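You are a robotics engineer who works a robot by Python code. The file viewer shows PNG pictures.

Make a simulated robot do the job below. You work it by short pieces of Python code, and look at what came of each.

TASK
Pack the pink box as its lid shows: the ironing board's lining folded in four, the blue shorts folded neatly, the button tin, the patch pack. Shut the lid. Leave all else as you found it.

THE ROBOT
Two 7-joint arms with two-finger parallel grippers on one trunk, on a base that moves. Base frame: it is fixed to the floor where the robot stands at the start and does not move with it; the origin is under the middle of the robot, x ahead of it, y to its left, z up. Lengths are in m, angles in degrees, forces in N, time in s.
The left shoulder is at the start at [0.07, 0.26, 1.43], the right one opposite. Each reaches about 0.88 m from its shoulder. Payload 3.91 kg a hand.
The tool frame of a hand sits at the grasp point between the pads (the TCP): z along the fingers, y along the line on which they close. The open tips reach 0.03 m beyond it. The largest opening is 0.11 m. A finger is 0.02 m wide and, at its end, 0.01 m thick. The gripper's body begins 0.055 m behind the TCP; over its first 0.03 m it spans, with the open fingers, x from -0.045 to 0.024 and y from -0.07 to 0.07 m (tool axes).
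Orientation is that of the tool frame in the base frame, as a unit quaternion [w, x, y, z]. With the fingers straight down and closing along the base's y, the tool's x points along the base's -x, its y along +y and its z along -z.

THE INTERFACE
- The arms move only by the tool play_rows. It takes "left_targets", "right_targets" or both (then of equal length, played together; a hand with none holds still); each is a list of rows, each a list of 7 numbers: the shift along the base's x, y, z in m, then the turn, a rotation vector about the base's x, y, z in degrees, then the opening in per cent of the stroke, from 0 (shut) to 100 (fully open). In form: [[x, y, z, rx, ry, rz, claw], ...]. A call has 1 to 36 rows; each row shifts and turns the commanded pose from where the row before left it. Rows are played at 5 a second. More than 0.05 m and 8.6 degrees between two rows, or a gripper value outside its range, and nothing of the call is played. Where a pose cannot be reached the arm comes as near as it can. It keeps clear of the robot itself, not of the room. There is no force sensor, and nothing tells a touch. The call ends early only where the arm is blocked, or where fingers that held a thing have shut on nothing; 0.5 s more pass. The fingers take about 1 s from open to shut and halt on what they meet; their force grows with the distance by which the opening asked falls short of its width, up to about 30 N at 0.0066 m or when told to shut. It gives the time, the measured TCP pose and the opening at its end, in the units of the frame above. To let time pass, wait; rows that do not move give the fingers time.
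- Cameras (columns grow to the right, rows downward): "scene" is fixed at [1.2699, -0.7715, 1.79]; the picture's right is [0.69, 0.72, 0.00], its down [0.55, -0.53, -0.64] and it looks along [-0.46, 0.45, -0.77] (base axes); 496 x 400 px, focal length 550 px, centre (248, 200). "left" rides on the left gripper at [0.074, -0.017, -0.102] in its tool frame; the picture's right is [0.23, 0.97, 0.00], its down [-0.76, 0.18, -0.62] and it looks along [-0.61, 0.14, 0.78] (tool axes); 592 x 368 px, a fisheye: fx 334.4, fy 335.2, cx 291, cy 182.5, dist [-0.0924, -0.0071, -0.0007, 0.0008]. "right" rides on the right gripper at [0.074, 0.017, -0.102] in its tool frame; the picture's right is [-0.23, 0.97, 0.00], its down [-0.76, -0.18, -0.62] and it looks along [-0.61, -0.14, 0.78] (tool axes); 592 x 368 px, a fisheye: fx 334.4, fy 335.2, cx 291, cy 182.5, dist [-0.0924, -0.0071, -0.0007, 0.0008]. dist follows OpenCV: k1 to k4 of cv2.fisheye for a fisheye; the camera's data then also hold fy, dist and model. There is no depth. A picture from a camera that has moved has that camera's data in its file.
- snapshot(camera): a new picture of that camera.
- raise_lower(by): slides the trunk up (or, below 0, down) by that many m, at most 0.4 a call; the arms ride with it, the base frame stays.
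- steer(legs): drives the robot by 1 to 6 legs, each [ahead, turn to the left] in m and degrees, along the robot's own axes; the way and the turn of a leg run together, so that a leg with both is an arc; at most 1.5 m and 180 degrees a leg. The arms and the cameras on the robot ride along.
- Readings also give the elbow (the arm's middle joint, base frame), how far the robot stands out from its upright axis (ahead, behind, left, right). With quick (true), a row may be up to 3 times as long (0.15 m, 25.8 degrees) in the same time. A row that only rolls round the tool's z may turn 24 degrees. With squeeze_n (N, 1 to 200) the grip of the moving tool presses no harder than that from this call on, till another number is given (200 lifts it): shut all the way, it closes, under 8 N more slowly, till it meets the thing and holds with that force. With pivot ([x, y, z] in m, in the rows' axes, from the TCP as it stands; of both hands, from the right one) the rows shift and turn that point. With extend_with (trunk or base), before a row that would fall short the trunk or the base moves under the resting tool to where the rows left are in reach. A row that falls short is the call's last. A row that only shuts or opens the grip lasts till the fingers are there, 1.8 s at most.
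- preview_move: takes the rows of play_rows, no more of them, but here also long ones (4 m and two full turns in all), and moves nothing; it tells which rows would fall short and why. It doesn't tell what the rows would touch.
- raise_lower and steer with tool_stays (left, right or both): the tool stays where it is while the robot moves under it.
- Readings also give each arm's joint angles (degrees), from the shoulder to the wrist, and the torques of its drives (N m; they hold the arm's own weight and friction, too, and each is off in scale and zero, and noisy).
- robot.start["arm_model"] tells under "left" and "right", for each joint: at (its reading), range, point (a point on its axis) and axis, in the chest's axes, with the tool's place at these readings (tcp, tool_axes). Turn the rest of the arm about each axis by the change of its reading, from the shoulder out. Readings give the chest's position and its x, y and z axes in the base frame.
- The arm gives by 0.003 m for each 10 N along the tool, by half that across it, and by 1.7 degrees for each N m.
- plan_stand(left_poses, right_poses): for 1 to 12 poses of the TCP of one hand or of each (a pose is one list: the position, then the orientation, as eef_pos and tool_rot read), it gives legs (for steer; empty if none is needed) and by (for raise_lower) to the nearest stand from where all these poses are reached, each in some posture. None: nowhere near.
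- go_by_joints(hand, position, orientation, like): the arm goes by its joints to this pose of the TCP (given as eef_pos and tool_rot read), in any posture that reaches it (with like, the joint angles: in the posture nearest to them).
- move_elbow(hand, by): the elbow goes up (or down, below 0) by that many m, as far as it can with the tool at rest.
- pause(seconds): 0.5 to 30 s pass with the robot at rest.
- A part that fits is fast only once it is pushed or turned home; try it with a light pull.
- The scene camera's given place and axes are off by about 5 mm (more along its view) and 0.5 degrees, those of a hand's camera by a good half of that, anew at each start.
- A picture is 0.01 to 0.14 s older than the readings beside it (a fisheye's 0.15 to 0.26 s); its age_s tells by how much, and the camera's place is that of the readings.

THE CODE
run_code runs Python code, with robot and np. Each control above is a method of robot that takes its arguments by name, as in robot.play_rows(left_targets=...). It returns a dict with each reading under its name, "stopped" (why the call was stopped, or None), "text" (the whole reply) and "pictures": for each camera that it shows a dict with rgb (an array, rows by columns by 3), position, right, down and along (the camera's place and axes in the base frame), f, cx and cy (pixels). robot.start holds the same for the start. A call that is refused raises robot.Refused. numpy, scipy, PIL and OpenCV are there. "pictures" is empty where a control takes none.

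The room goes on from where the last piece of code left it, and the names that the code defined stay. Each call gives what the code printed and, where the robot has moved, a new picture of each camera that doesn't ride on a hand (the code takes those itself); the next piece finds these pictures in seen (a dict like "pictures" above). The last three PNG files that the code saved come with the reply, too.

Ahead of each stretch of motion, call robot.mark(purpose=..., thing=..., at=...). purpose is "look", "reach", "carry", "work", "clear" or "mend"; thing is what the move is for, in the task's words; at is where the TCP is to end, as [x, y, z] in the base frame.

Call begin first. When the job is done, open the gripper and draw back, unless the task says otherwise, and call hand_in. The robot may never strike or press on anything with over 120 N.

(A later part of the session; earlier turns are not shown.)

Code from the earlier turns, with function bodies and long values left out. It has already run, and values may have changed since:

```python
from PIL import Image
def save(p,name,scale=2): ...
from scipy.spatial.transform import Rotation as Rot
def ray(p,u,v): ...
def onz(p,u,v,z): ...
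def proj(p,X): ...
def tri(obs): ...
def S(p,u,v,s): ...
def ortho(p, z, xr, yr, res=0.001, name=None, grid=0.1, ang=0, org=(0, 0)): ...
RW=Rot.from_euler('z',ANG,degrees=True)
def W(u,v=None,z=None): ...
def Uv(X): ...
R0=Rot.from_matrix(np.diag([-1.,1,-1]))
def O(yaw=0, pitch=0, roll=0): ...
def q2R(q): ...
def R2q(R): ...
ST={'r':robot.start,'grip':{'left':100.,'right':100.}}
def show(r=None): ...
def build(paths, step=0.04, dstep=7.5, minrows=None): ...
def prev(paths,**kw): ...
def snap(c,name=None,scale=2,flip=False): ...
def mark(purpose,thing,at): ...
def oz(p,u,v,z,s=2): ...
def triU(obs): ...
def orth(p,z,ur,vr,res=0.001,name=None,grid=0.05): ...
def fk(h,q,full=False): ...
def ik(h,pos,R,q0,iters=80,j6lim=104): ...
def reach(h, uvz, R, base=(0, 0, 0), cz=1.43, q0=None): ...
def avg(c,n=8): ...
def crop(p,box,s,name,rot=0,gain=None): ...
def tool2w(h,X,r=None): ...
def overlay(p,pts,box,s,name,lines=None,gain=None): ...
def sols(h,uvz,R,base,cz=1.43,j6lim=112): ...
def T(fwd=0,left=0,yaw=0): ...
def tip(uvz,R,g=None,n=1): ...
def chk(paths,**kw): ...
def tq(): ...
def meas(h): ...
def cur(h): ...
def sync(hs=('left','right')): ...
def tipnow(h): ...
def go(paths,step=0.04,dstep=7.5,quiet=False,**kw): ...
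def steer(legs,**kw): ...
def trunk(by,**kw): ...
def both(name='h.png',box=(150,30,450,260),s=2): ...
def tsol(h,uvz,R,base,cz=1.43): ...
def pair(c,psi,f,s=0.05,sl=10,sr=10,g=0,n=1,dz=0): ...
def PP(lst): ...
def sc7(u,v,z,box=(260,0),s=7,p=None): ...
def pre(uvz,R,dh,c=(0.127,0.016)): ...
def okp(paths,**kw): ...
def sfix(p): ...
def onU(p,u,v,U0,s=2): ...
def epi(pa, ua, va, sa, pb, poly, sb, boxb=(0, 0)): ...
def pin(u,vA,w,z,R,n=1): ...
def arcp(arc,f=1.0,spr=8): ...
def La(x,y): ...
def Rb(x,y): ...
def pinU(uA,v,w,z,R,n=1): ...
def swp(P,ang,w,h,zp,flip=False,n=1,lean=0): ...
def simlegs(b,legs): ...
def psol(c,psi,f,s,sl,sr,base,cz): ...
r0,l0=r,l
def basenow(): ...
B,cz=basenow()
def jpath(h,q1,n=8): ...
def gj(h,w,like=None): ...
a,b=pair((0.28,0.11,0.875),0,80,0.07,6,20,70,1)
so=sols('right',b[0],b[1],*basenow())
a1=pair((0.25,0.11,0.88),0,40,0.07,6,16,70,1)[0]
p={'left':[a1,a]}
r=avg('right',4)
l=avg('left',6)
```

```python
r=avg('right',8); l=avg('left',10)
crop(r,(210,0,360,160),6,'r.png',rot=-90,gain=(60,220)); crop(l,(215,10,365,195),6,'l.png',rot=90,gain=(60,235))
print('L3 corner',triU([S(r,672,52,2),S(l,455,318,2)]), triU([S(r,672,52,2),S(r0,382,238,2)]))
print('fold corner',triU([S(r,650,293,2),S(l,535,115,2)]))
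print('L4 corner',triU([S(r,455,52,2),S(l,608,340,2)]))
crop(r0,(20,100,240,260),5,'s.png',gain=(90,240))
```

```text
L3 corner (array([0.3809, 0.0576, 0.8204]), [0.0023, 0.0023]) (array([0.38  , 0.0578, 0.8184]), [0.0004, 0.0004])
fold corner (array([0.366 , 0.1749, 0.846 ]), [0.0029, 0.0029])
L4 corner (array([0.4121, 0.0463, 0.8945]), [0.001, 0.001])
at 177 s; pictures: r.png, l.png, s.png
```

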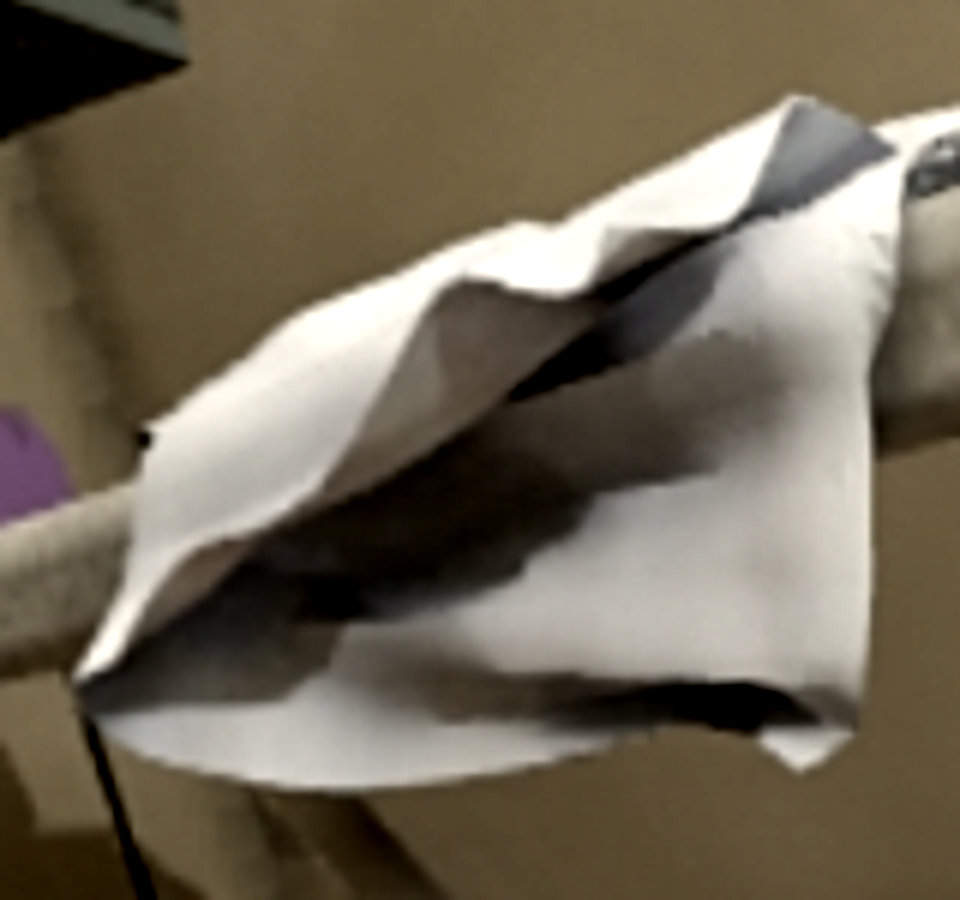

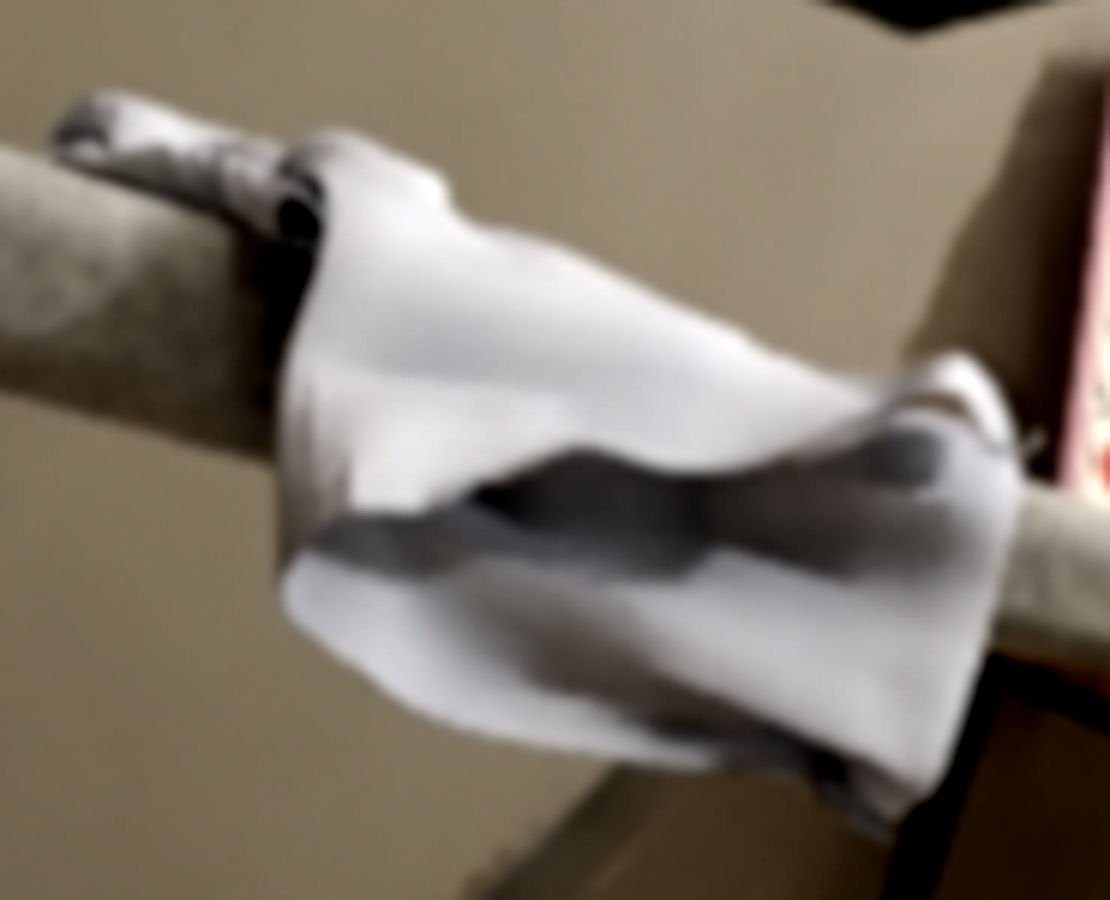

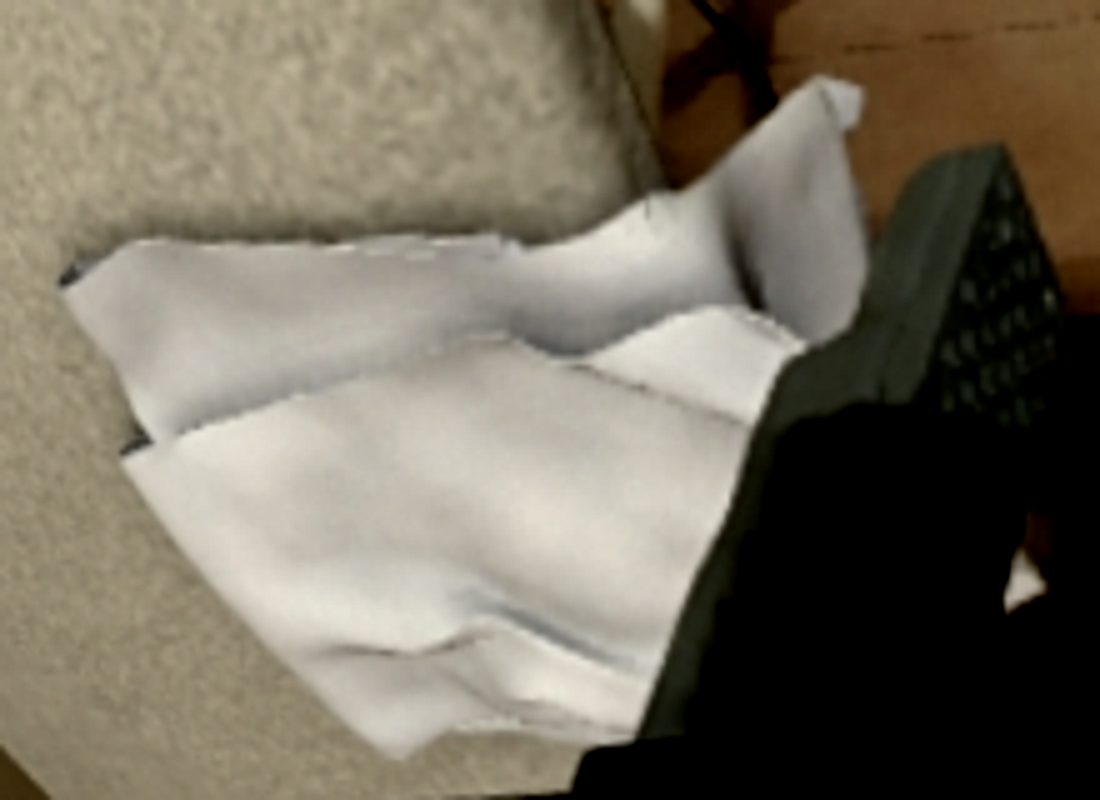

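```python
def rc(x,y): # from rotated(-90) crop of r
    return (210+(y+0.5)/6-0.5, (960-1-x+0.5)/6-0.5)
def lc(u,v): # to rotated(+90) crop of l
    return ((v-10)*6, 900-(u-215)*6)
im=Image.open('l.png').convert('RGB'); from PIL import ImageDraw; d=ImageDraw.Draw(im)
cols=['red','lime','blue','yellow','magenta','cyan']
for (x,y),c in zip([(460,280),(570,295),(620,230),(330,480),(740,215),(330,790)],cols):
    u,v=rc(x,y); o=np.array(r['position']); X0=onz(r,u,v,r['position'][2]-0.02); dr=(X0-o)/np.linalg.norm(X0-o)
    out=[]
    for Ut in np.arange(0.33,0.42,0.01):
        t=(Ut-Uv(o)[0])/Uv(dr)[0]; X=o+dr*t; q=lc(*proj(l,X)); d.ellipse([q[0]-3,q[1]-3,q[0]+3,q[1]+3],fill=c); d.text((q[0]+4,q[1]),'%d'%round(Ut*100),fill=c)
        out.append(np.round(Uv(X),3).tolist())
    print(c,out[1::2])
im.save('l2.png')
```

```text
red [[0.34, 0.055, 0.885], [0.36, 0.071, 0.886], [0.38, 0.087, 0.887], [0.4, 0.103, 0.888]]
lime [[0.34, 0.042, 0.88], [0.36, 0.056, 0.88], [0.38, 0.071, 0.881], [0.4, 0.086, 0.881]]
blue [[0.34, 0.033, 0.884], [0.36, 0.047, 0.885], [0.38, 0.06, 0.886], [0.4, 0.074, 0.887]]
yellow [[0.34, 0.082, 0.87], [0.36, 0.102, 0.869], [0.38, 0.122, 0.868], [0.4, 0.141, 0.867]]
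magenta [[0.34, 0.019, 0.881], [0.36, 0.031, 0.882], [0.38, 0.043, 0.882], [0.4, 0.055, 0.883]]
cyan [[0.34, 0.098, 0.834], [0.36, 0.12, 0.829], [0.38, 0.142, 0.824], [0.4, 0.163, 0.819]]
at 177 s; pictures: l2.png
```

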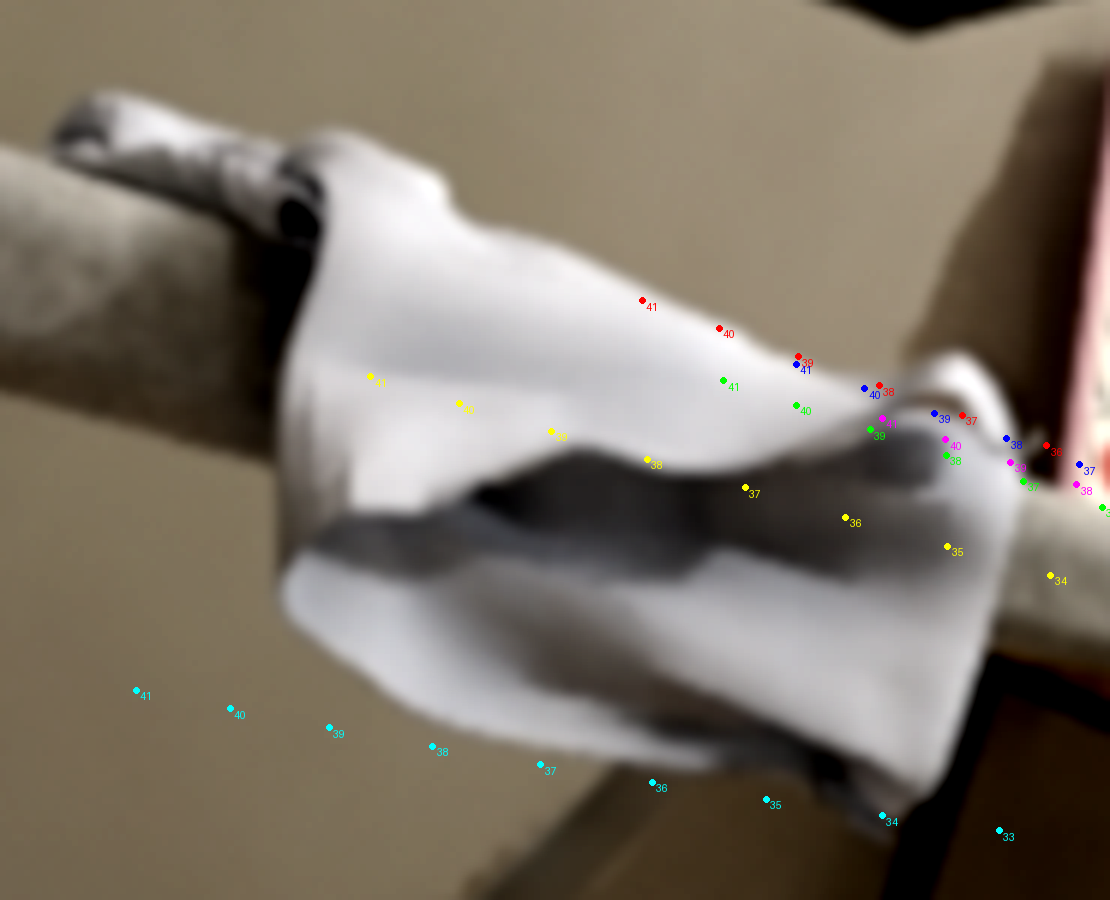

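```python
def HL(uvz,f,sp,g=None,n=1): # left hand, camera outward
    return tip(uvz,RW*Rot.from_euler('y',-f,degrees=True)*Rot.from_euler('x',-sp,degrees=True)*Rot.from_euler('z',-90,degrees=True)*R0,g,n)
def HR(uvz,f,sp,g=None,n=1):
    return tip(uvz,RW*Rot.from_euler('y',-f,degrees=True)*Rot.from_euler('x',sp,degrees=True)*Rot.from_euler('z',90,degrees=True)*R0,g,n)
mark('mend','lining',(0.32,0.115,0.87))
p={'left':[HL((0.35,0.167,0.853),88,6,64,4)],'right':[HR((0.35,0.055,0.885),85,19,33,4)]}
if chk(p): go(p)
r1,l1=r,l
r=avg('right',6); l=avg('left',8); save(r,'r.png',2); save(l,'l.png',2)
```

```text
4 rows: every row is in reach
t 178.8 stopped None base [-0.1504 -0.0833] 27.9 chest z 1.3492
  left UVz [0.319  0.1702 0.8542] ypr [-96.1   0.1  87.9] w 0.0699 j [36.2, 11.1, -114.7, 61.8, 61.4, -11.9, -31.1] elb [-0.0417  0.3214  1.038 ]
  right UVz [0.3213 0.0454 0.8881] ypr [108.6   1.9 -85.5] w 0.0359 j [0.5, 3.3, -58.0, 84.0, 66.3, -3.2, -79.4] elb [ 0.0506 -0.2651  0.97  ]
  tips [0.3488 0.167  0.8531] [0.3496 0.055  0.8857] meas-cmd [array([-1.2,  0.1,  0.2]), array([-0.5,  0.2,  0.6])]
at 179 s; pictures: scene, r.png, l.png
```

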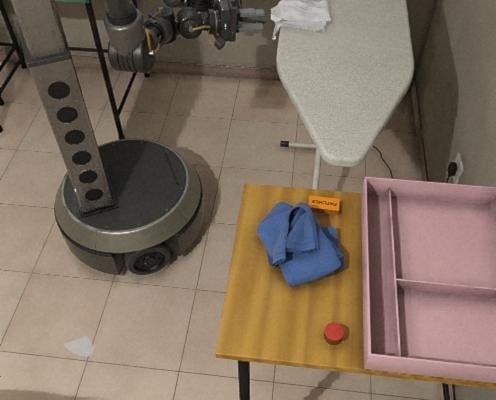

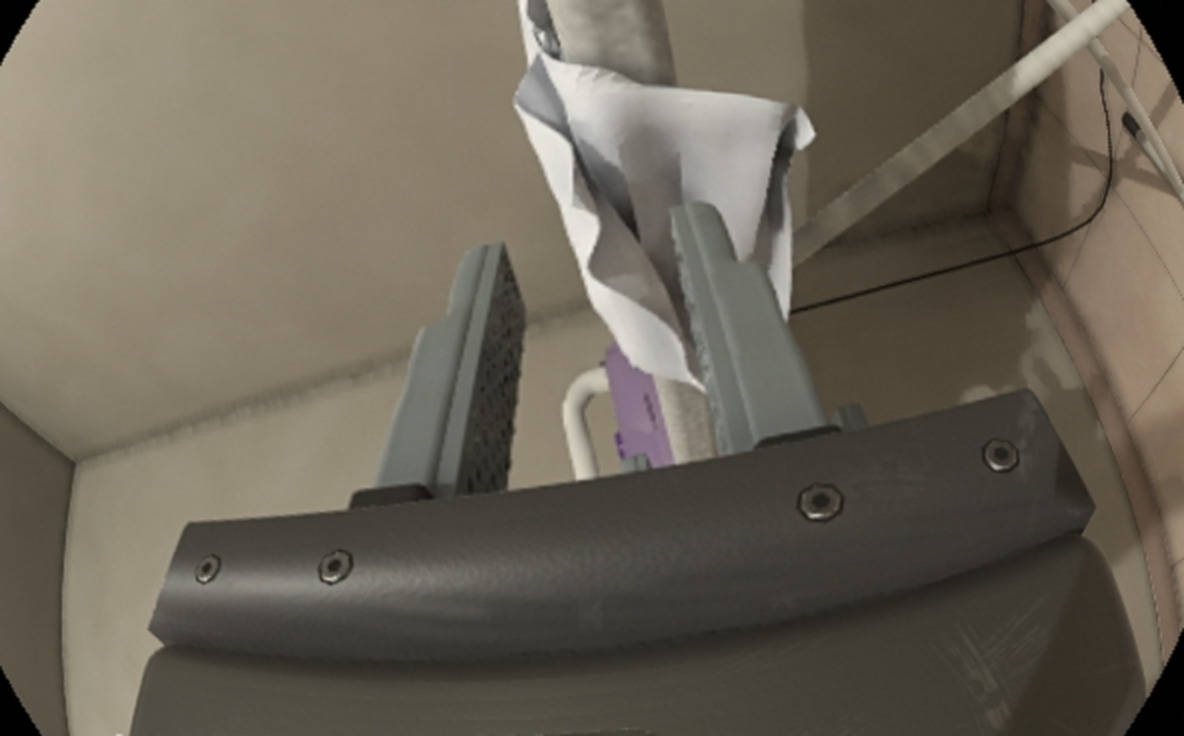

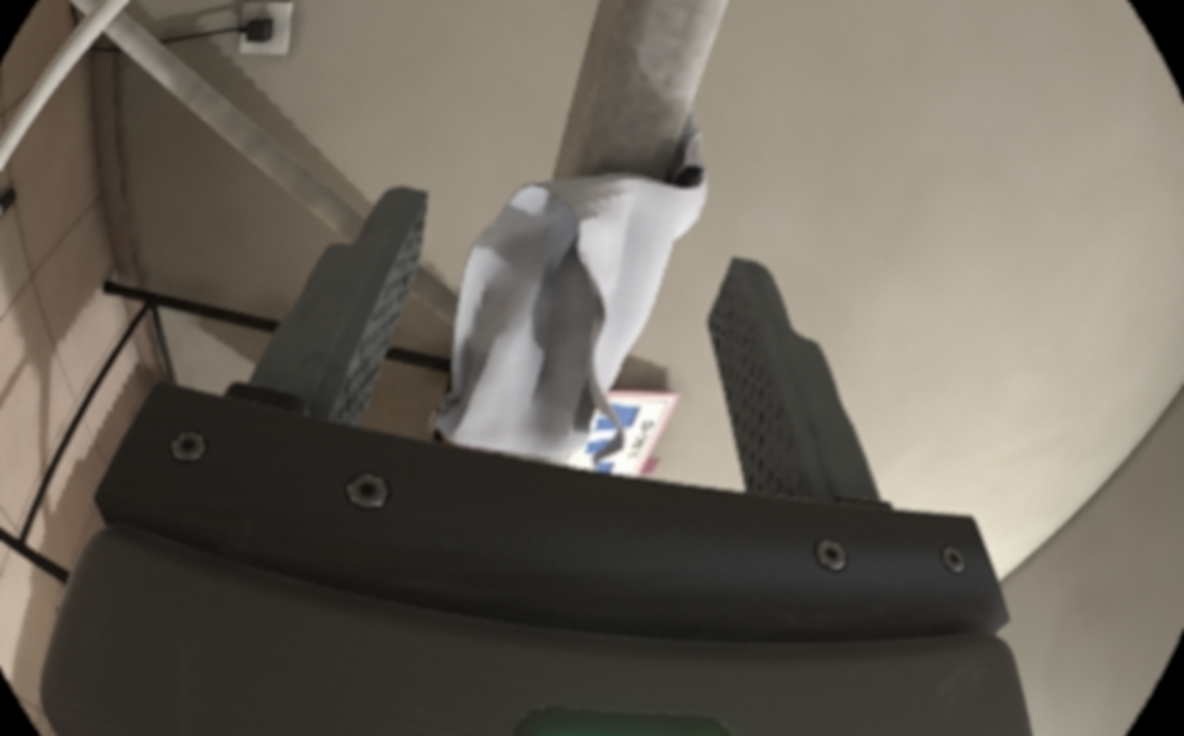

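```python
for nm,a,b in [('L4 bump',(515,130),(588,265)),('L4 dip',(512,165),(600,232)),('L4 c?',(500,105),(573,203)),('L4 c2',(492,88),(575,150)),('L4 hump',(455,52),(515,102)),('L3 corner',(676,52),(815,135))]:
    print(nm,triU([S(r1,*a,2),S(r,*b,2)]))
crop(r,(240,0,420,200),5,'r.png',rot=-90,gain=(60,220)); crop(r1,(210,0,360,160),6,'r1.png',rot=-90,gain=(60,220))
crop(l,(205,60,365,245),6,'l.png',rot=90,gain=(60,235))
```

```text
L4 bump (array([0.3281, 0.0329, 0.8815]), [0.0015, 0.0015])
L4 dip (array([0.4138, 0.1127, 0.8857]), [0.0038, 0.0038])
L4 c? (array([0.3535, 0.0401, 0.8831]), [0.0007, 0.0007])
L4 c2 (array([0.396 , 0.0591, 0.883 ]), [0.0016, 0.0016])
L4 hump (array([0.4016, 0.0408, 0.8929]), [0.0002, 0.0002])
L3 corner (array([0.3719, 0.0525, 0.8192]), [0.0001, 0.0001])
at 179 s; pictures: r.png, r1.png, l.png
```

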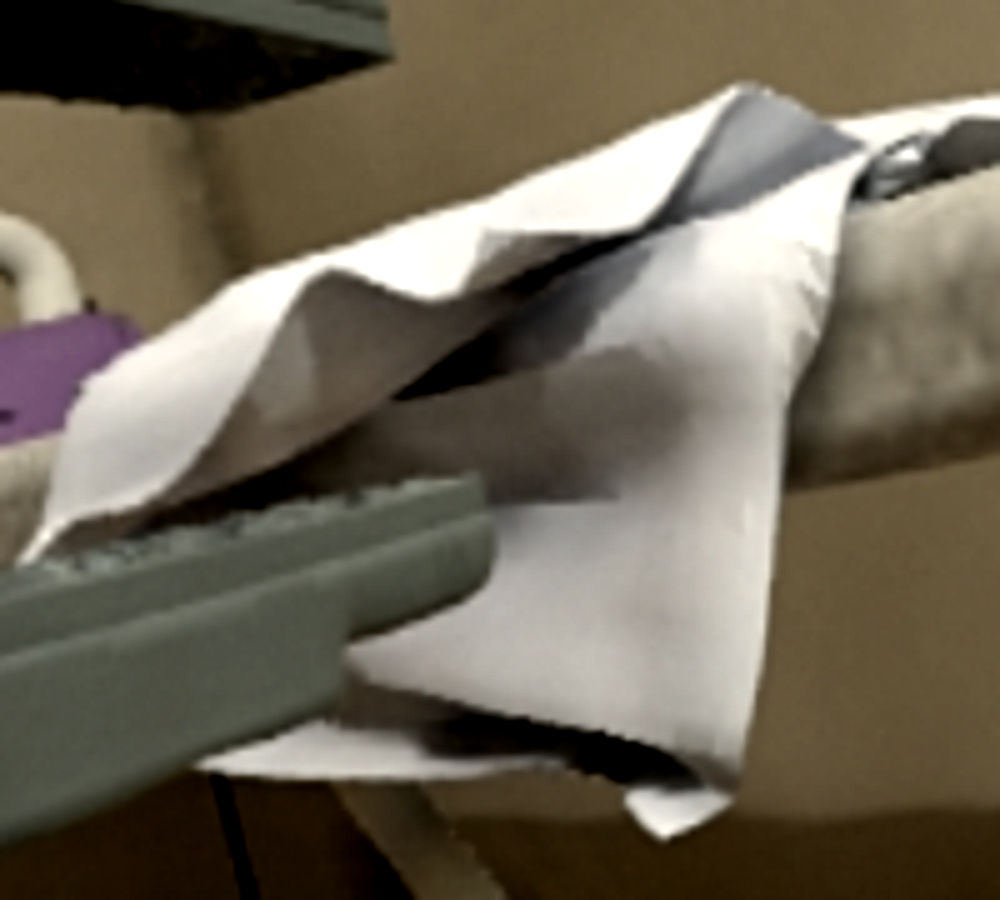

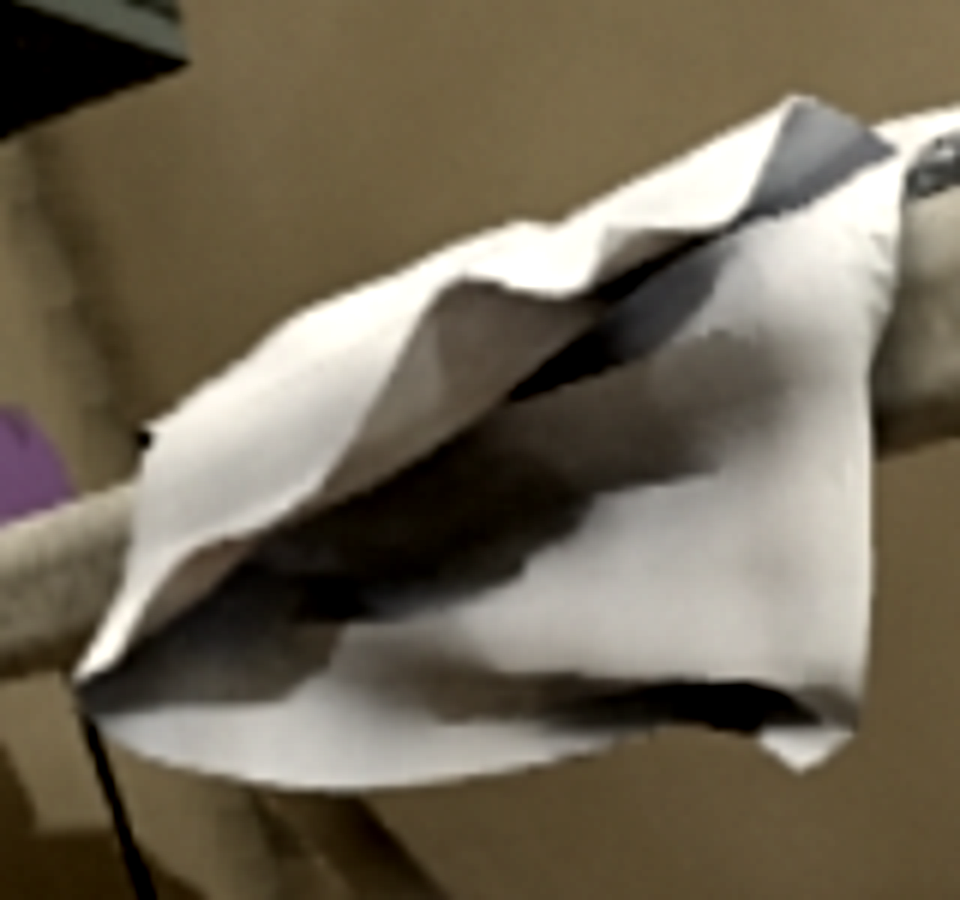

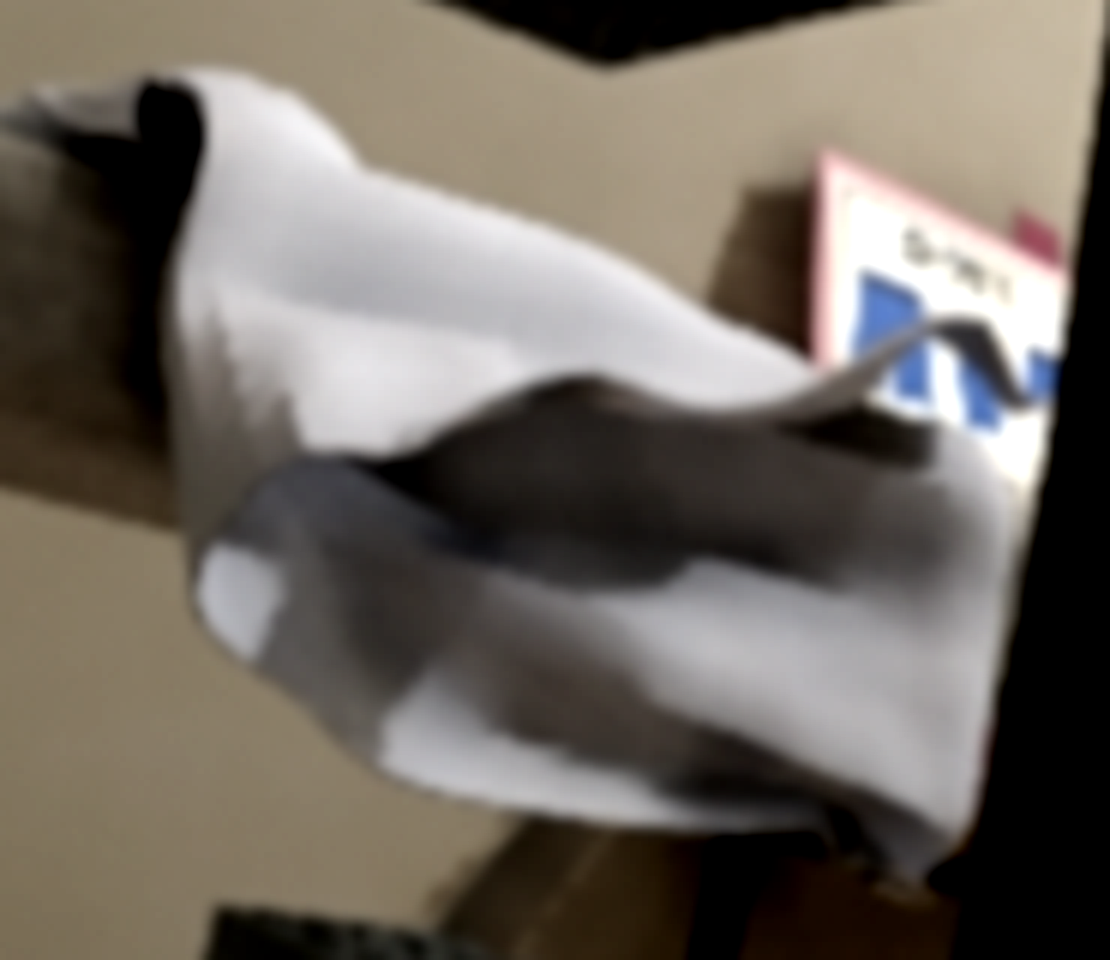

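```python
for nm,a,b in [('bump',(325,270),(462,278)),('dip',(435,300),(565,297)),('c',(488,232),(610,230)),('c2',(635,232),(725,230)),('hump',(745,85),(800,97)),('base',(862,147),(895,150))]:
    print(nm,triU([(r,240+a[1]/5-.5,(1000-a[0])/5-.5),(r1,210+b[1]/6-.5,(960-b[0])/6-.5)]))
print('fold corner', triU([S(l,520,188,2),S(l1,535,115,2)]))
s=avg('scene',12); 
sf=sfix(s)
for uv in [(271,15),(271,18),(271,9.5)]: print(uv,[np.round(Uv(onz(sf,*uv,z)),3) for z in (0.87,0.885)])
```

```text
bump (array([0.3645, 0.0743, 0.8865]), [0.0001, 0.0001])
dip (array([0.3682, 0.0633, 0.8802]), [0.0001, 0.0001])
c (array([0.369 , 0.0543, 0.8853]), [0.0003, 0.0003])
c2 (array([0.3862, 0.0495, 0.8814]), [0.0001, 0.0001])
hump (array([0.4051, 0.0425, 0.894 ]), [0.0002, 0.0002])
base (array([0.4314, 0.0441, 0.8846]), [0.0002, 0.0002])
fold corner (array([0.3899, 0.162 , 0.837 ]), [0.0026, 0.0026])
(271, 15) [array([0.368, 0.1  , 0.87 ]), array([0.37 , 0.076, 0.885])]
(271, 18) [array([0.37 , 0.084, 0.87 ]), array([0.371, 0.06 , 0.885])]
(271, 9.5) [array([0.366, 0.131, 0.87 ]), array([0.367, 0.106, 0.885])]
at 179 s; pictures: none, as the robot has not moved
```

```python
mark('reach','lining',(0.355,0.113,0.878))
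p={'left':[HL((0.390,0.163,0.853),88,6,64,3),HL((0.380,0.163,0.862),88,6,30,3),HL((0.376,0.163,0.872),88,6,0,3),(None,None,0,1)],
   'right':[HR((0.388,0.066,0.883),85,19,33,3),HR((0.388,0.066,0.883),85,19,16,3),HR((0.388,0.066,0.883),85,19,0,3),(None,None,0,1)]}
if chk(p): go(p)
r=avg('right',6); l=avg('left',8); save(r,'r.png',2); save(l,'l.png',2)
```

```text
10 rows: every row is in reach
t 181.0 stopped None base [-0.1504 -0.0833] 27.9 chest z 1.3488
  left UVz [0.3458 0.1661 0.8727] ypr [-96.    0.2  87.9] w 0.0022 j [39.4, 10.0, -114.5, 62.7, 59.0, -14.6, -30.3] elb [-0.022   0.3232  1.049 ]
  right UVz [0.3597 0.0565 0.8852] ypr [108.6   1.9 -85.5] w 0.0019 j [4.4, 2.9, -55.3, 79.5, 62.9, -4.7, -76.5] elb [ 0.0734 -0.2502  0.972 ]
  tips [0.3756 0.1629 0.8716] [0.388  0.0661 0.8828] meas-cmd [array([-0.4, -0.1, -0.3]), array([-0.1,  0.3, -0.3])]
at 181 s; pictures: scene, r.png, l.png
```

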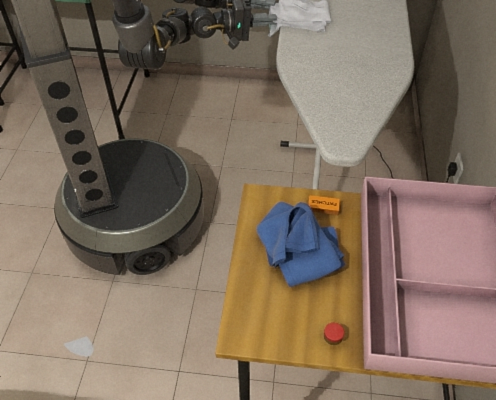

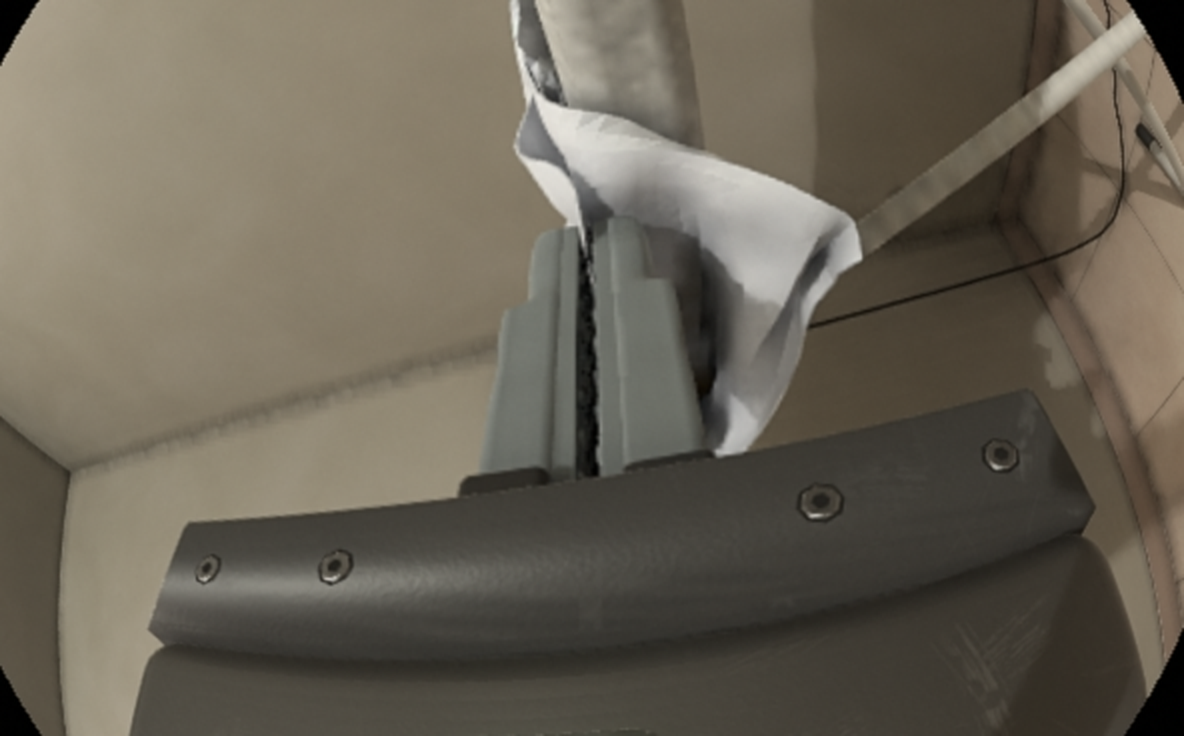

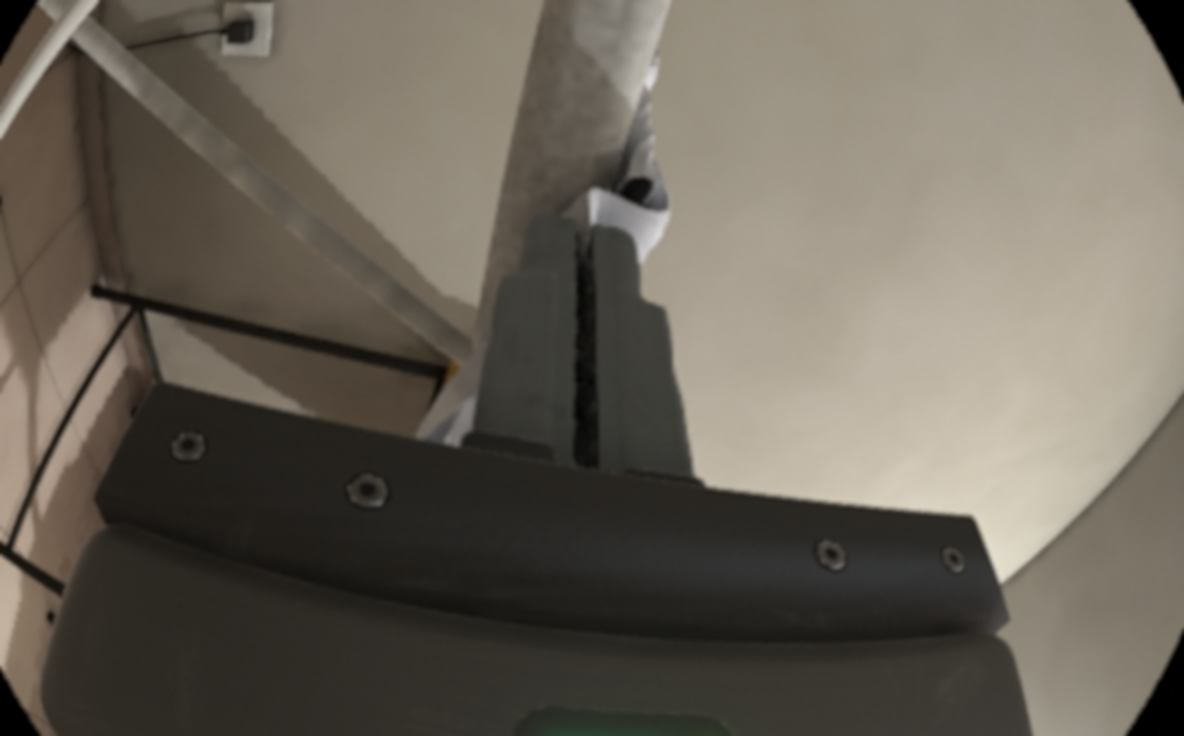

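```python
mark('work','lining',(0.313,0.055,0.885))
p={'left':[HL((0.366,0.163,0.876),88,6,0,6)],'right':[HR((0.342,0.064,0.880),85,19,0,6)]}
if chk(p): go(p)
r=avg('right',6); l=avg('left',8); save(r,'r.png',2); crop(l,(205,20,365,245),5,'l.png',rot=90,gain=(20,235)); s=avg('scene',12); crop(s,(235,0,345,50),10,'s.png',gain=(40,250))
```

```text
6 rows: every row is in reach
t 182.6 stopped None base [-0.1504 -0.0833] 27.9 chest z 1.3488
  left UVz [0.3352 0.1659 0.8773] ypr [-96.2   0.2  87.9] w 0.0022 j [39.5, 11.5, -115.1, 66.3, 60.2, -15.2, -32.3] elb [-0.0271  0.3313  1.05  ]
  right UVz [0.3143 0.0559 0.883 ] ypr [108.6   1.9 -85.5] w 0.0019 j [0.3, 1.2, -57.6, 81.6, 66.1, -1.6, -79.2] elb [ 0.0424 -0.2531  0.97  ]
  tips [0.365  0.1627 0.8762] [0.3426 0.0655 0.8806] meas-cmd [array([-1. , -0.2,  0.3]), array([0.5, 1.7, 0.5])]
at 183 s; pictures: scene, r.png, l.png, s.png
```

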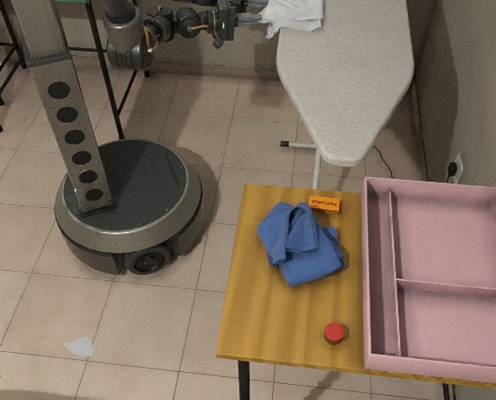

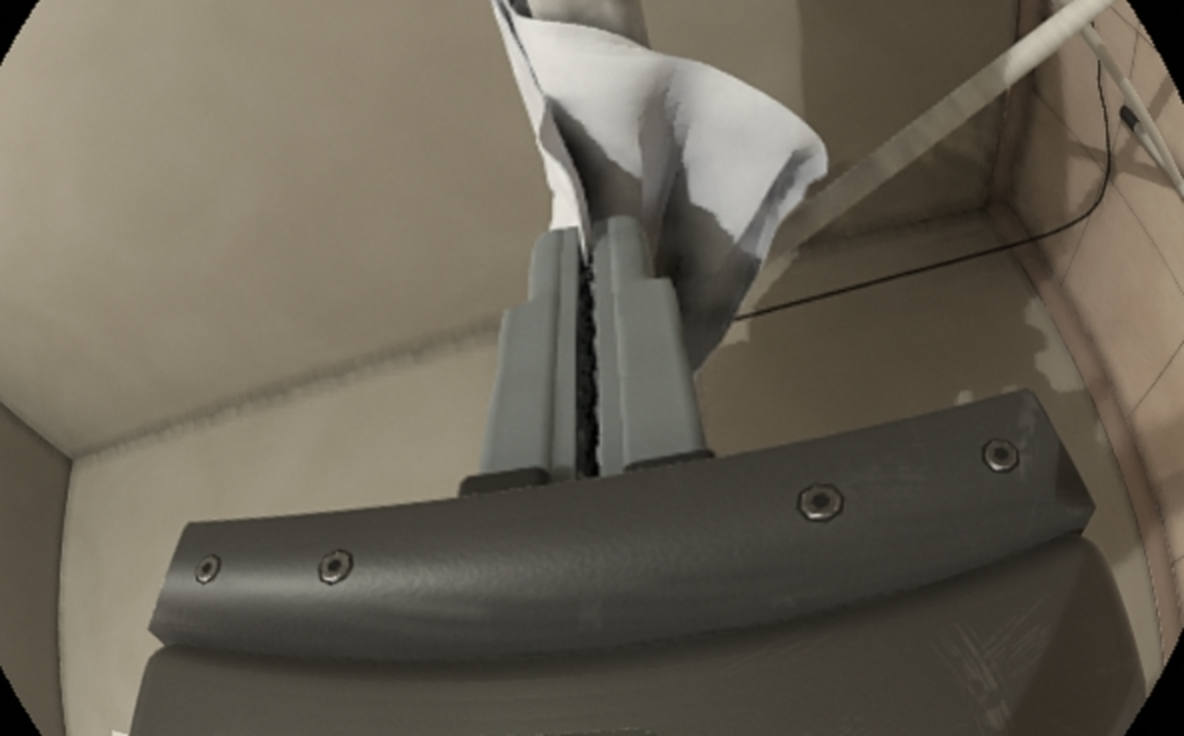

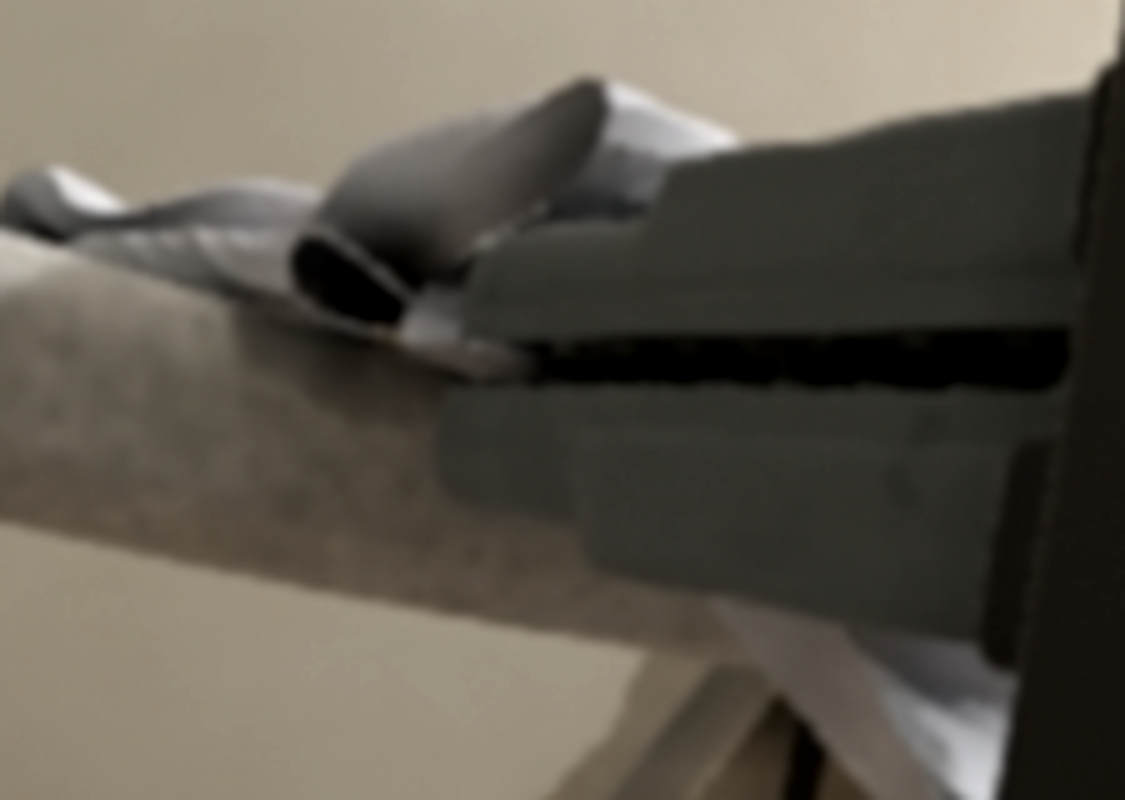

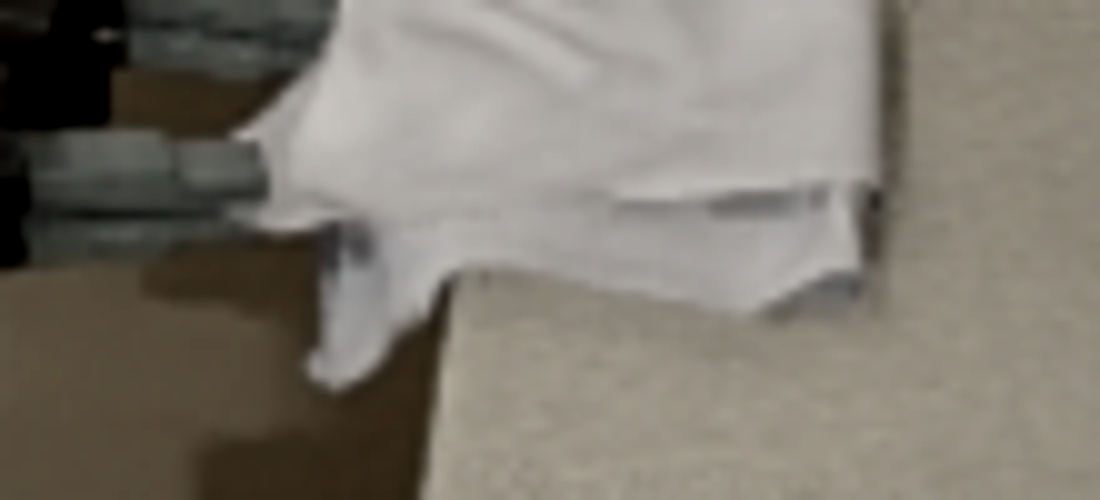

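```python
sf=sfix(s)
def sc(x,y): return (sf,235+x/10-.5,y/10-.5)
print('L3 corner',triU([S(r,826,172,2),sc(312,362)]))
print('L3 bend',triU([S(r,815,135,2),sc(338,392)]))
print('L3 edge mid',triU([S(r,690,62,2),sc(410,335)]))
for nm,(u,v) in dict(L3c=(826,172),e1=(770,240),e2=(700,365),mid=(690,62),top=(520,15)).items():
    o=np.array(r['position']); X0=onz(*S(r,u,v,2),r['position'][2]-0.01); dr=Uv((X0-o)/np.linalg.norm(X0-o)); o=Uv(o)
    print(nm,[np.round(o+dr*(Vt-o[1])/dr[1],3).tolist() for Vt in (0.04,0.055,0.07,0.10)])
print('L4 corner',[np.round(Uv(onz(*sc(232,215),z)),3) for z in (0.88,)], 'tip check',np.round(Uv(onz(*sc(268,170),0.892)),3))
```

```text
L3 corner (array([0.3564, 0.0694, 0.8157]), [0.001, 0.001])
L3 bend (array([0.365 , 0.0622, 0.8133]), [0.0014, 0.0014])
L3 edge mid (array([0.3875, 0.0484, 0.8412]), [0.0009, 0.0009])
L3c [[0.327, 0.04, 0.829], [0.342, 0.055, 0.822], [0.358, 0.07, 0.814], [0.388, 0.1, 0.8]]
e1 [[0.314, 0.04, 0.846], [0.327, 0.055, 0.842], [0.339, 0.07, 0.837], [0.365, 0.1, 0.828]]
e2 [[0.293, 0.04, 0.864], [0.302, 0.055, 0.863], [0.311, 0.07, 0.862], [0.33, 0.1, 0.859]]
mid [[0.375, 0.04, 0.843], [0.399, 0.055, 0.838], [0.422, 0.07, 0.833], [0.469, 0.1, 0.823]]
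top [[0.428, 0.04, 0.881], [0.46, 0.055, 0.883], [0.493, 0.07, 0.885], [0.558, 0.1, 0.888]]
L4 corner [array([0.333, 0.047, 0.88 ])] tip check [0.343 0.053 0.892]
at 183 s; pictures: none, as the robot has not moved
```

```python
mark('reach','lining',(0.29,0.05,0.85))
p={'right':[HR((0.340,0.063,0.878),85,19,25,2),HR((0.318,0.056,0.868),85,19,60,2),HR((0.322,0.058,0.849),88,19,96,2)]}
if chk(p): go(p)
r=avg('right',6); save(r,'r.png',2); s=avg('scene',12); crop(s,(235,0,345,50),10,'s.png',gain=(40,250))
```

```text
6 rows: every row is in reach
t 184.2 stopped None base [-0.1504 -0.0833] 27.9 chest z 1.3487
  left UVz [0.336  0.1663 0.8772] ypr [-96.    0.2  87.9] w 0.0022 j [39.5, 11.4, -115.0, 66.2, 60.2, -15.4, -32.4] elb [-0.0271  0.3313  1.05  ]
  right UVz [0.2934 0.0485 0.8507] ypr [108.7   0.8 -88.1] w 0.1055 j [-1.0, -0.9, -58.5, 71.2, 68.4, 6.3, -72.5] elb [ 0.0288 -0.2444  0.971 ]
  tips [0.3658 0.1632 0.8761] [0.3218 0.0582 0.8497] meas-cmd [array([-0.2,  0.1,  0.2]), array([-0.3,  0.3,  0.7])]
at 184 s; pictures: scene, r.png, s.png
```

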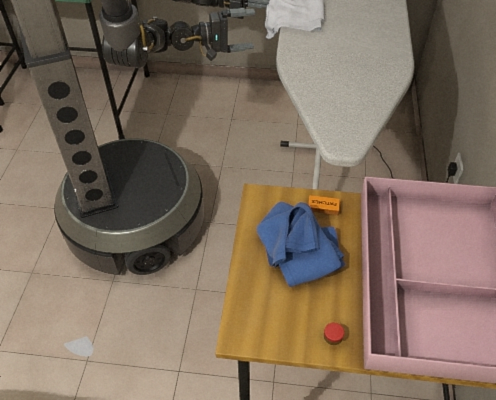

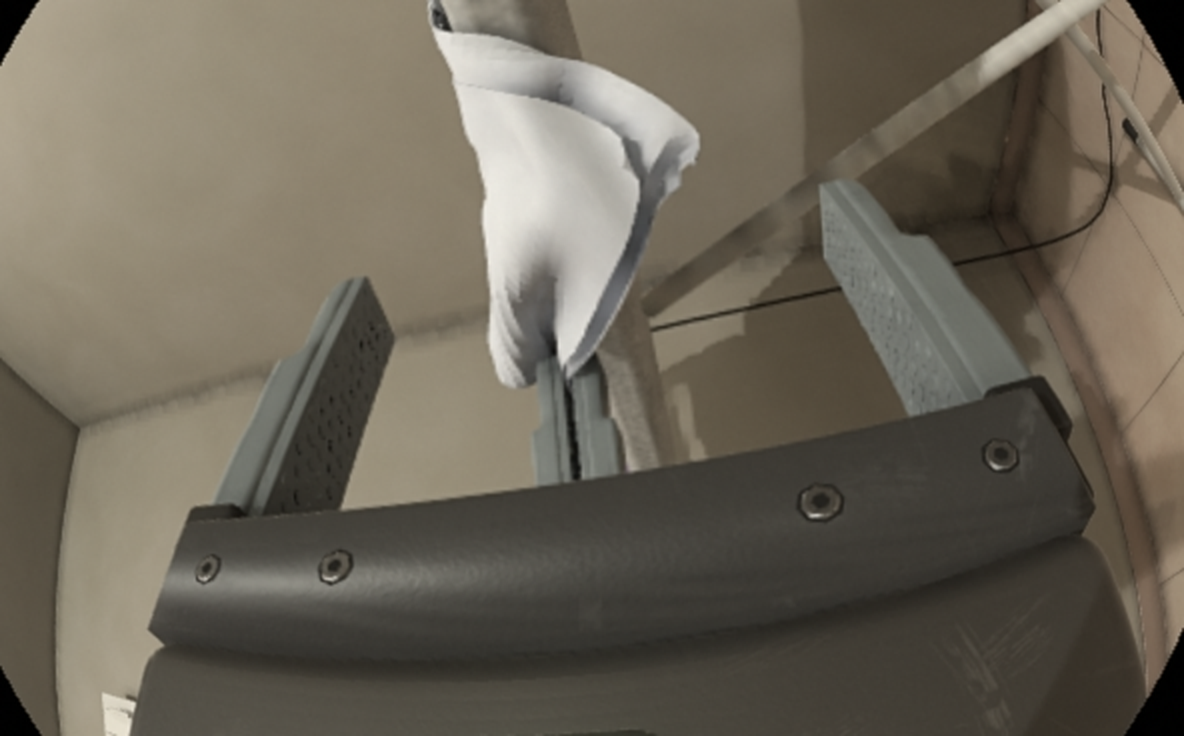

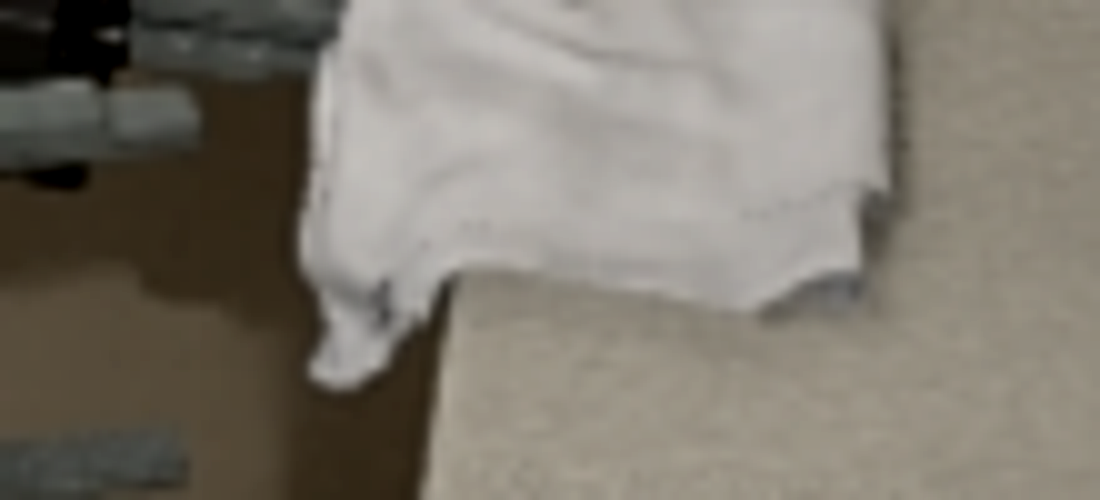

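```python
mark('reach','lining',(0.33,0.06,0.862))
p={'right':[HR((0.385,0.078,0.850),88,19,96,3),HR((0.378,0.076,0.853),88,19,62,3),HR((0.366,0.072,0.857),88,19,30,3)]}
if chk(p): go(p)
r=avg('right',6); save(r,'r.png',2); s=avg('scene',12); crop(s,(235,0,345,50),10,'s.png',gain=(40,250))
```

```text
9 rows: every row is in reach
t 186.5 stopped None base [-0.1504 -0.0833] 27.9 chest z 1.3487
  left UVz [0.336  0.1663 0.8771] ypr [-96.    0.2  87.9] w 0.0022 j [39.4, 11.4, -115.0, 66.2, 60.2, -15.4, -32.4] elb [-0.0271  0.3313  1.05  ]
  right UVz [0.3376 0.0626 0.8573] ypr [108.5   0.8 -88.1] w 0.0318 j [3.4, -1.0, -55.6, 69.2, 64.6, 3.8, -71.9] elb [ 0.0559 -0.2305  0.973 ]
  tips [0.3658 0.1632 0.876 ] [0.366  0.0721 0.8563] meas-cmd [array([-0.2,  0.1,  0.1]), array([-0.1,  0.4, -0.7])]
at 187 s; pictures: scene, r.png, s.png
```

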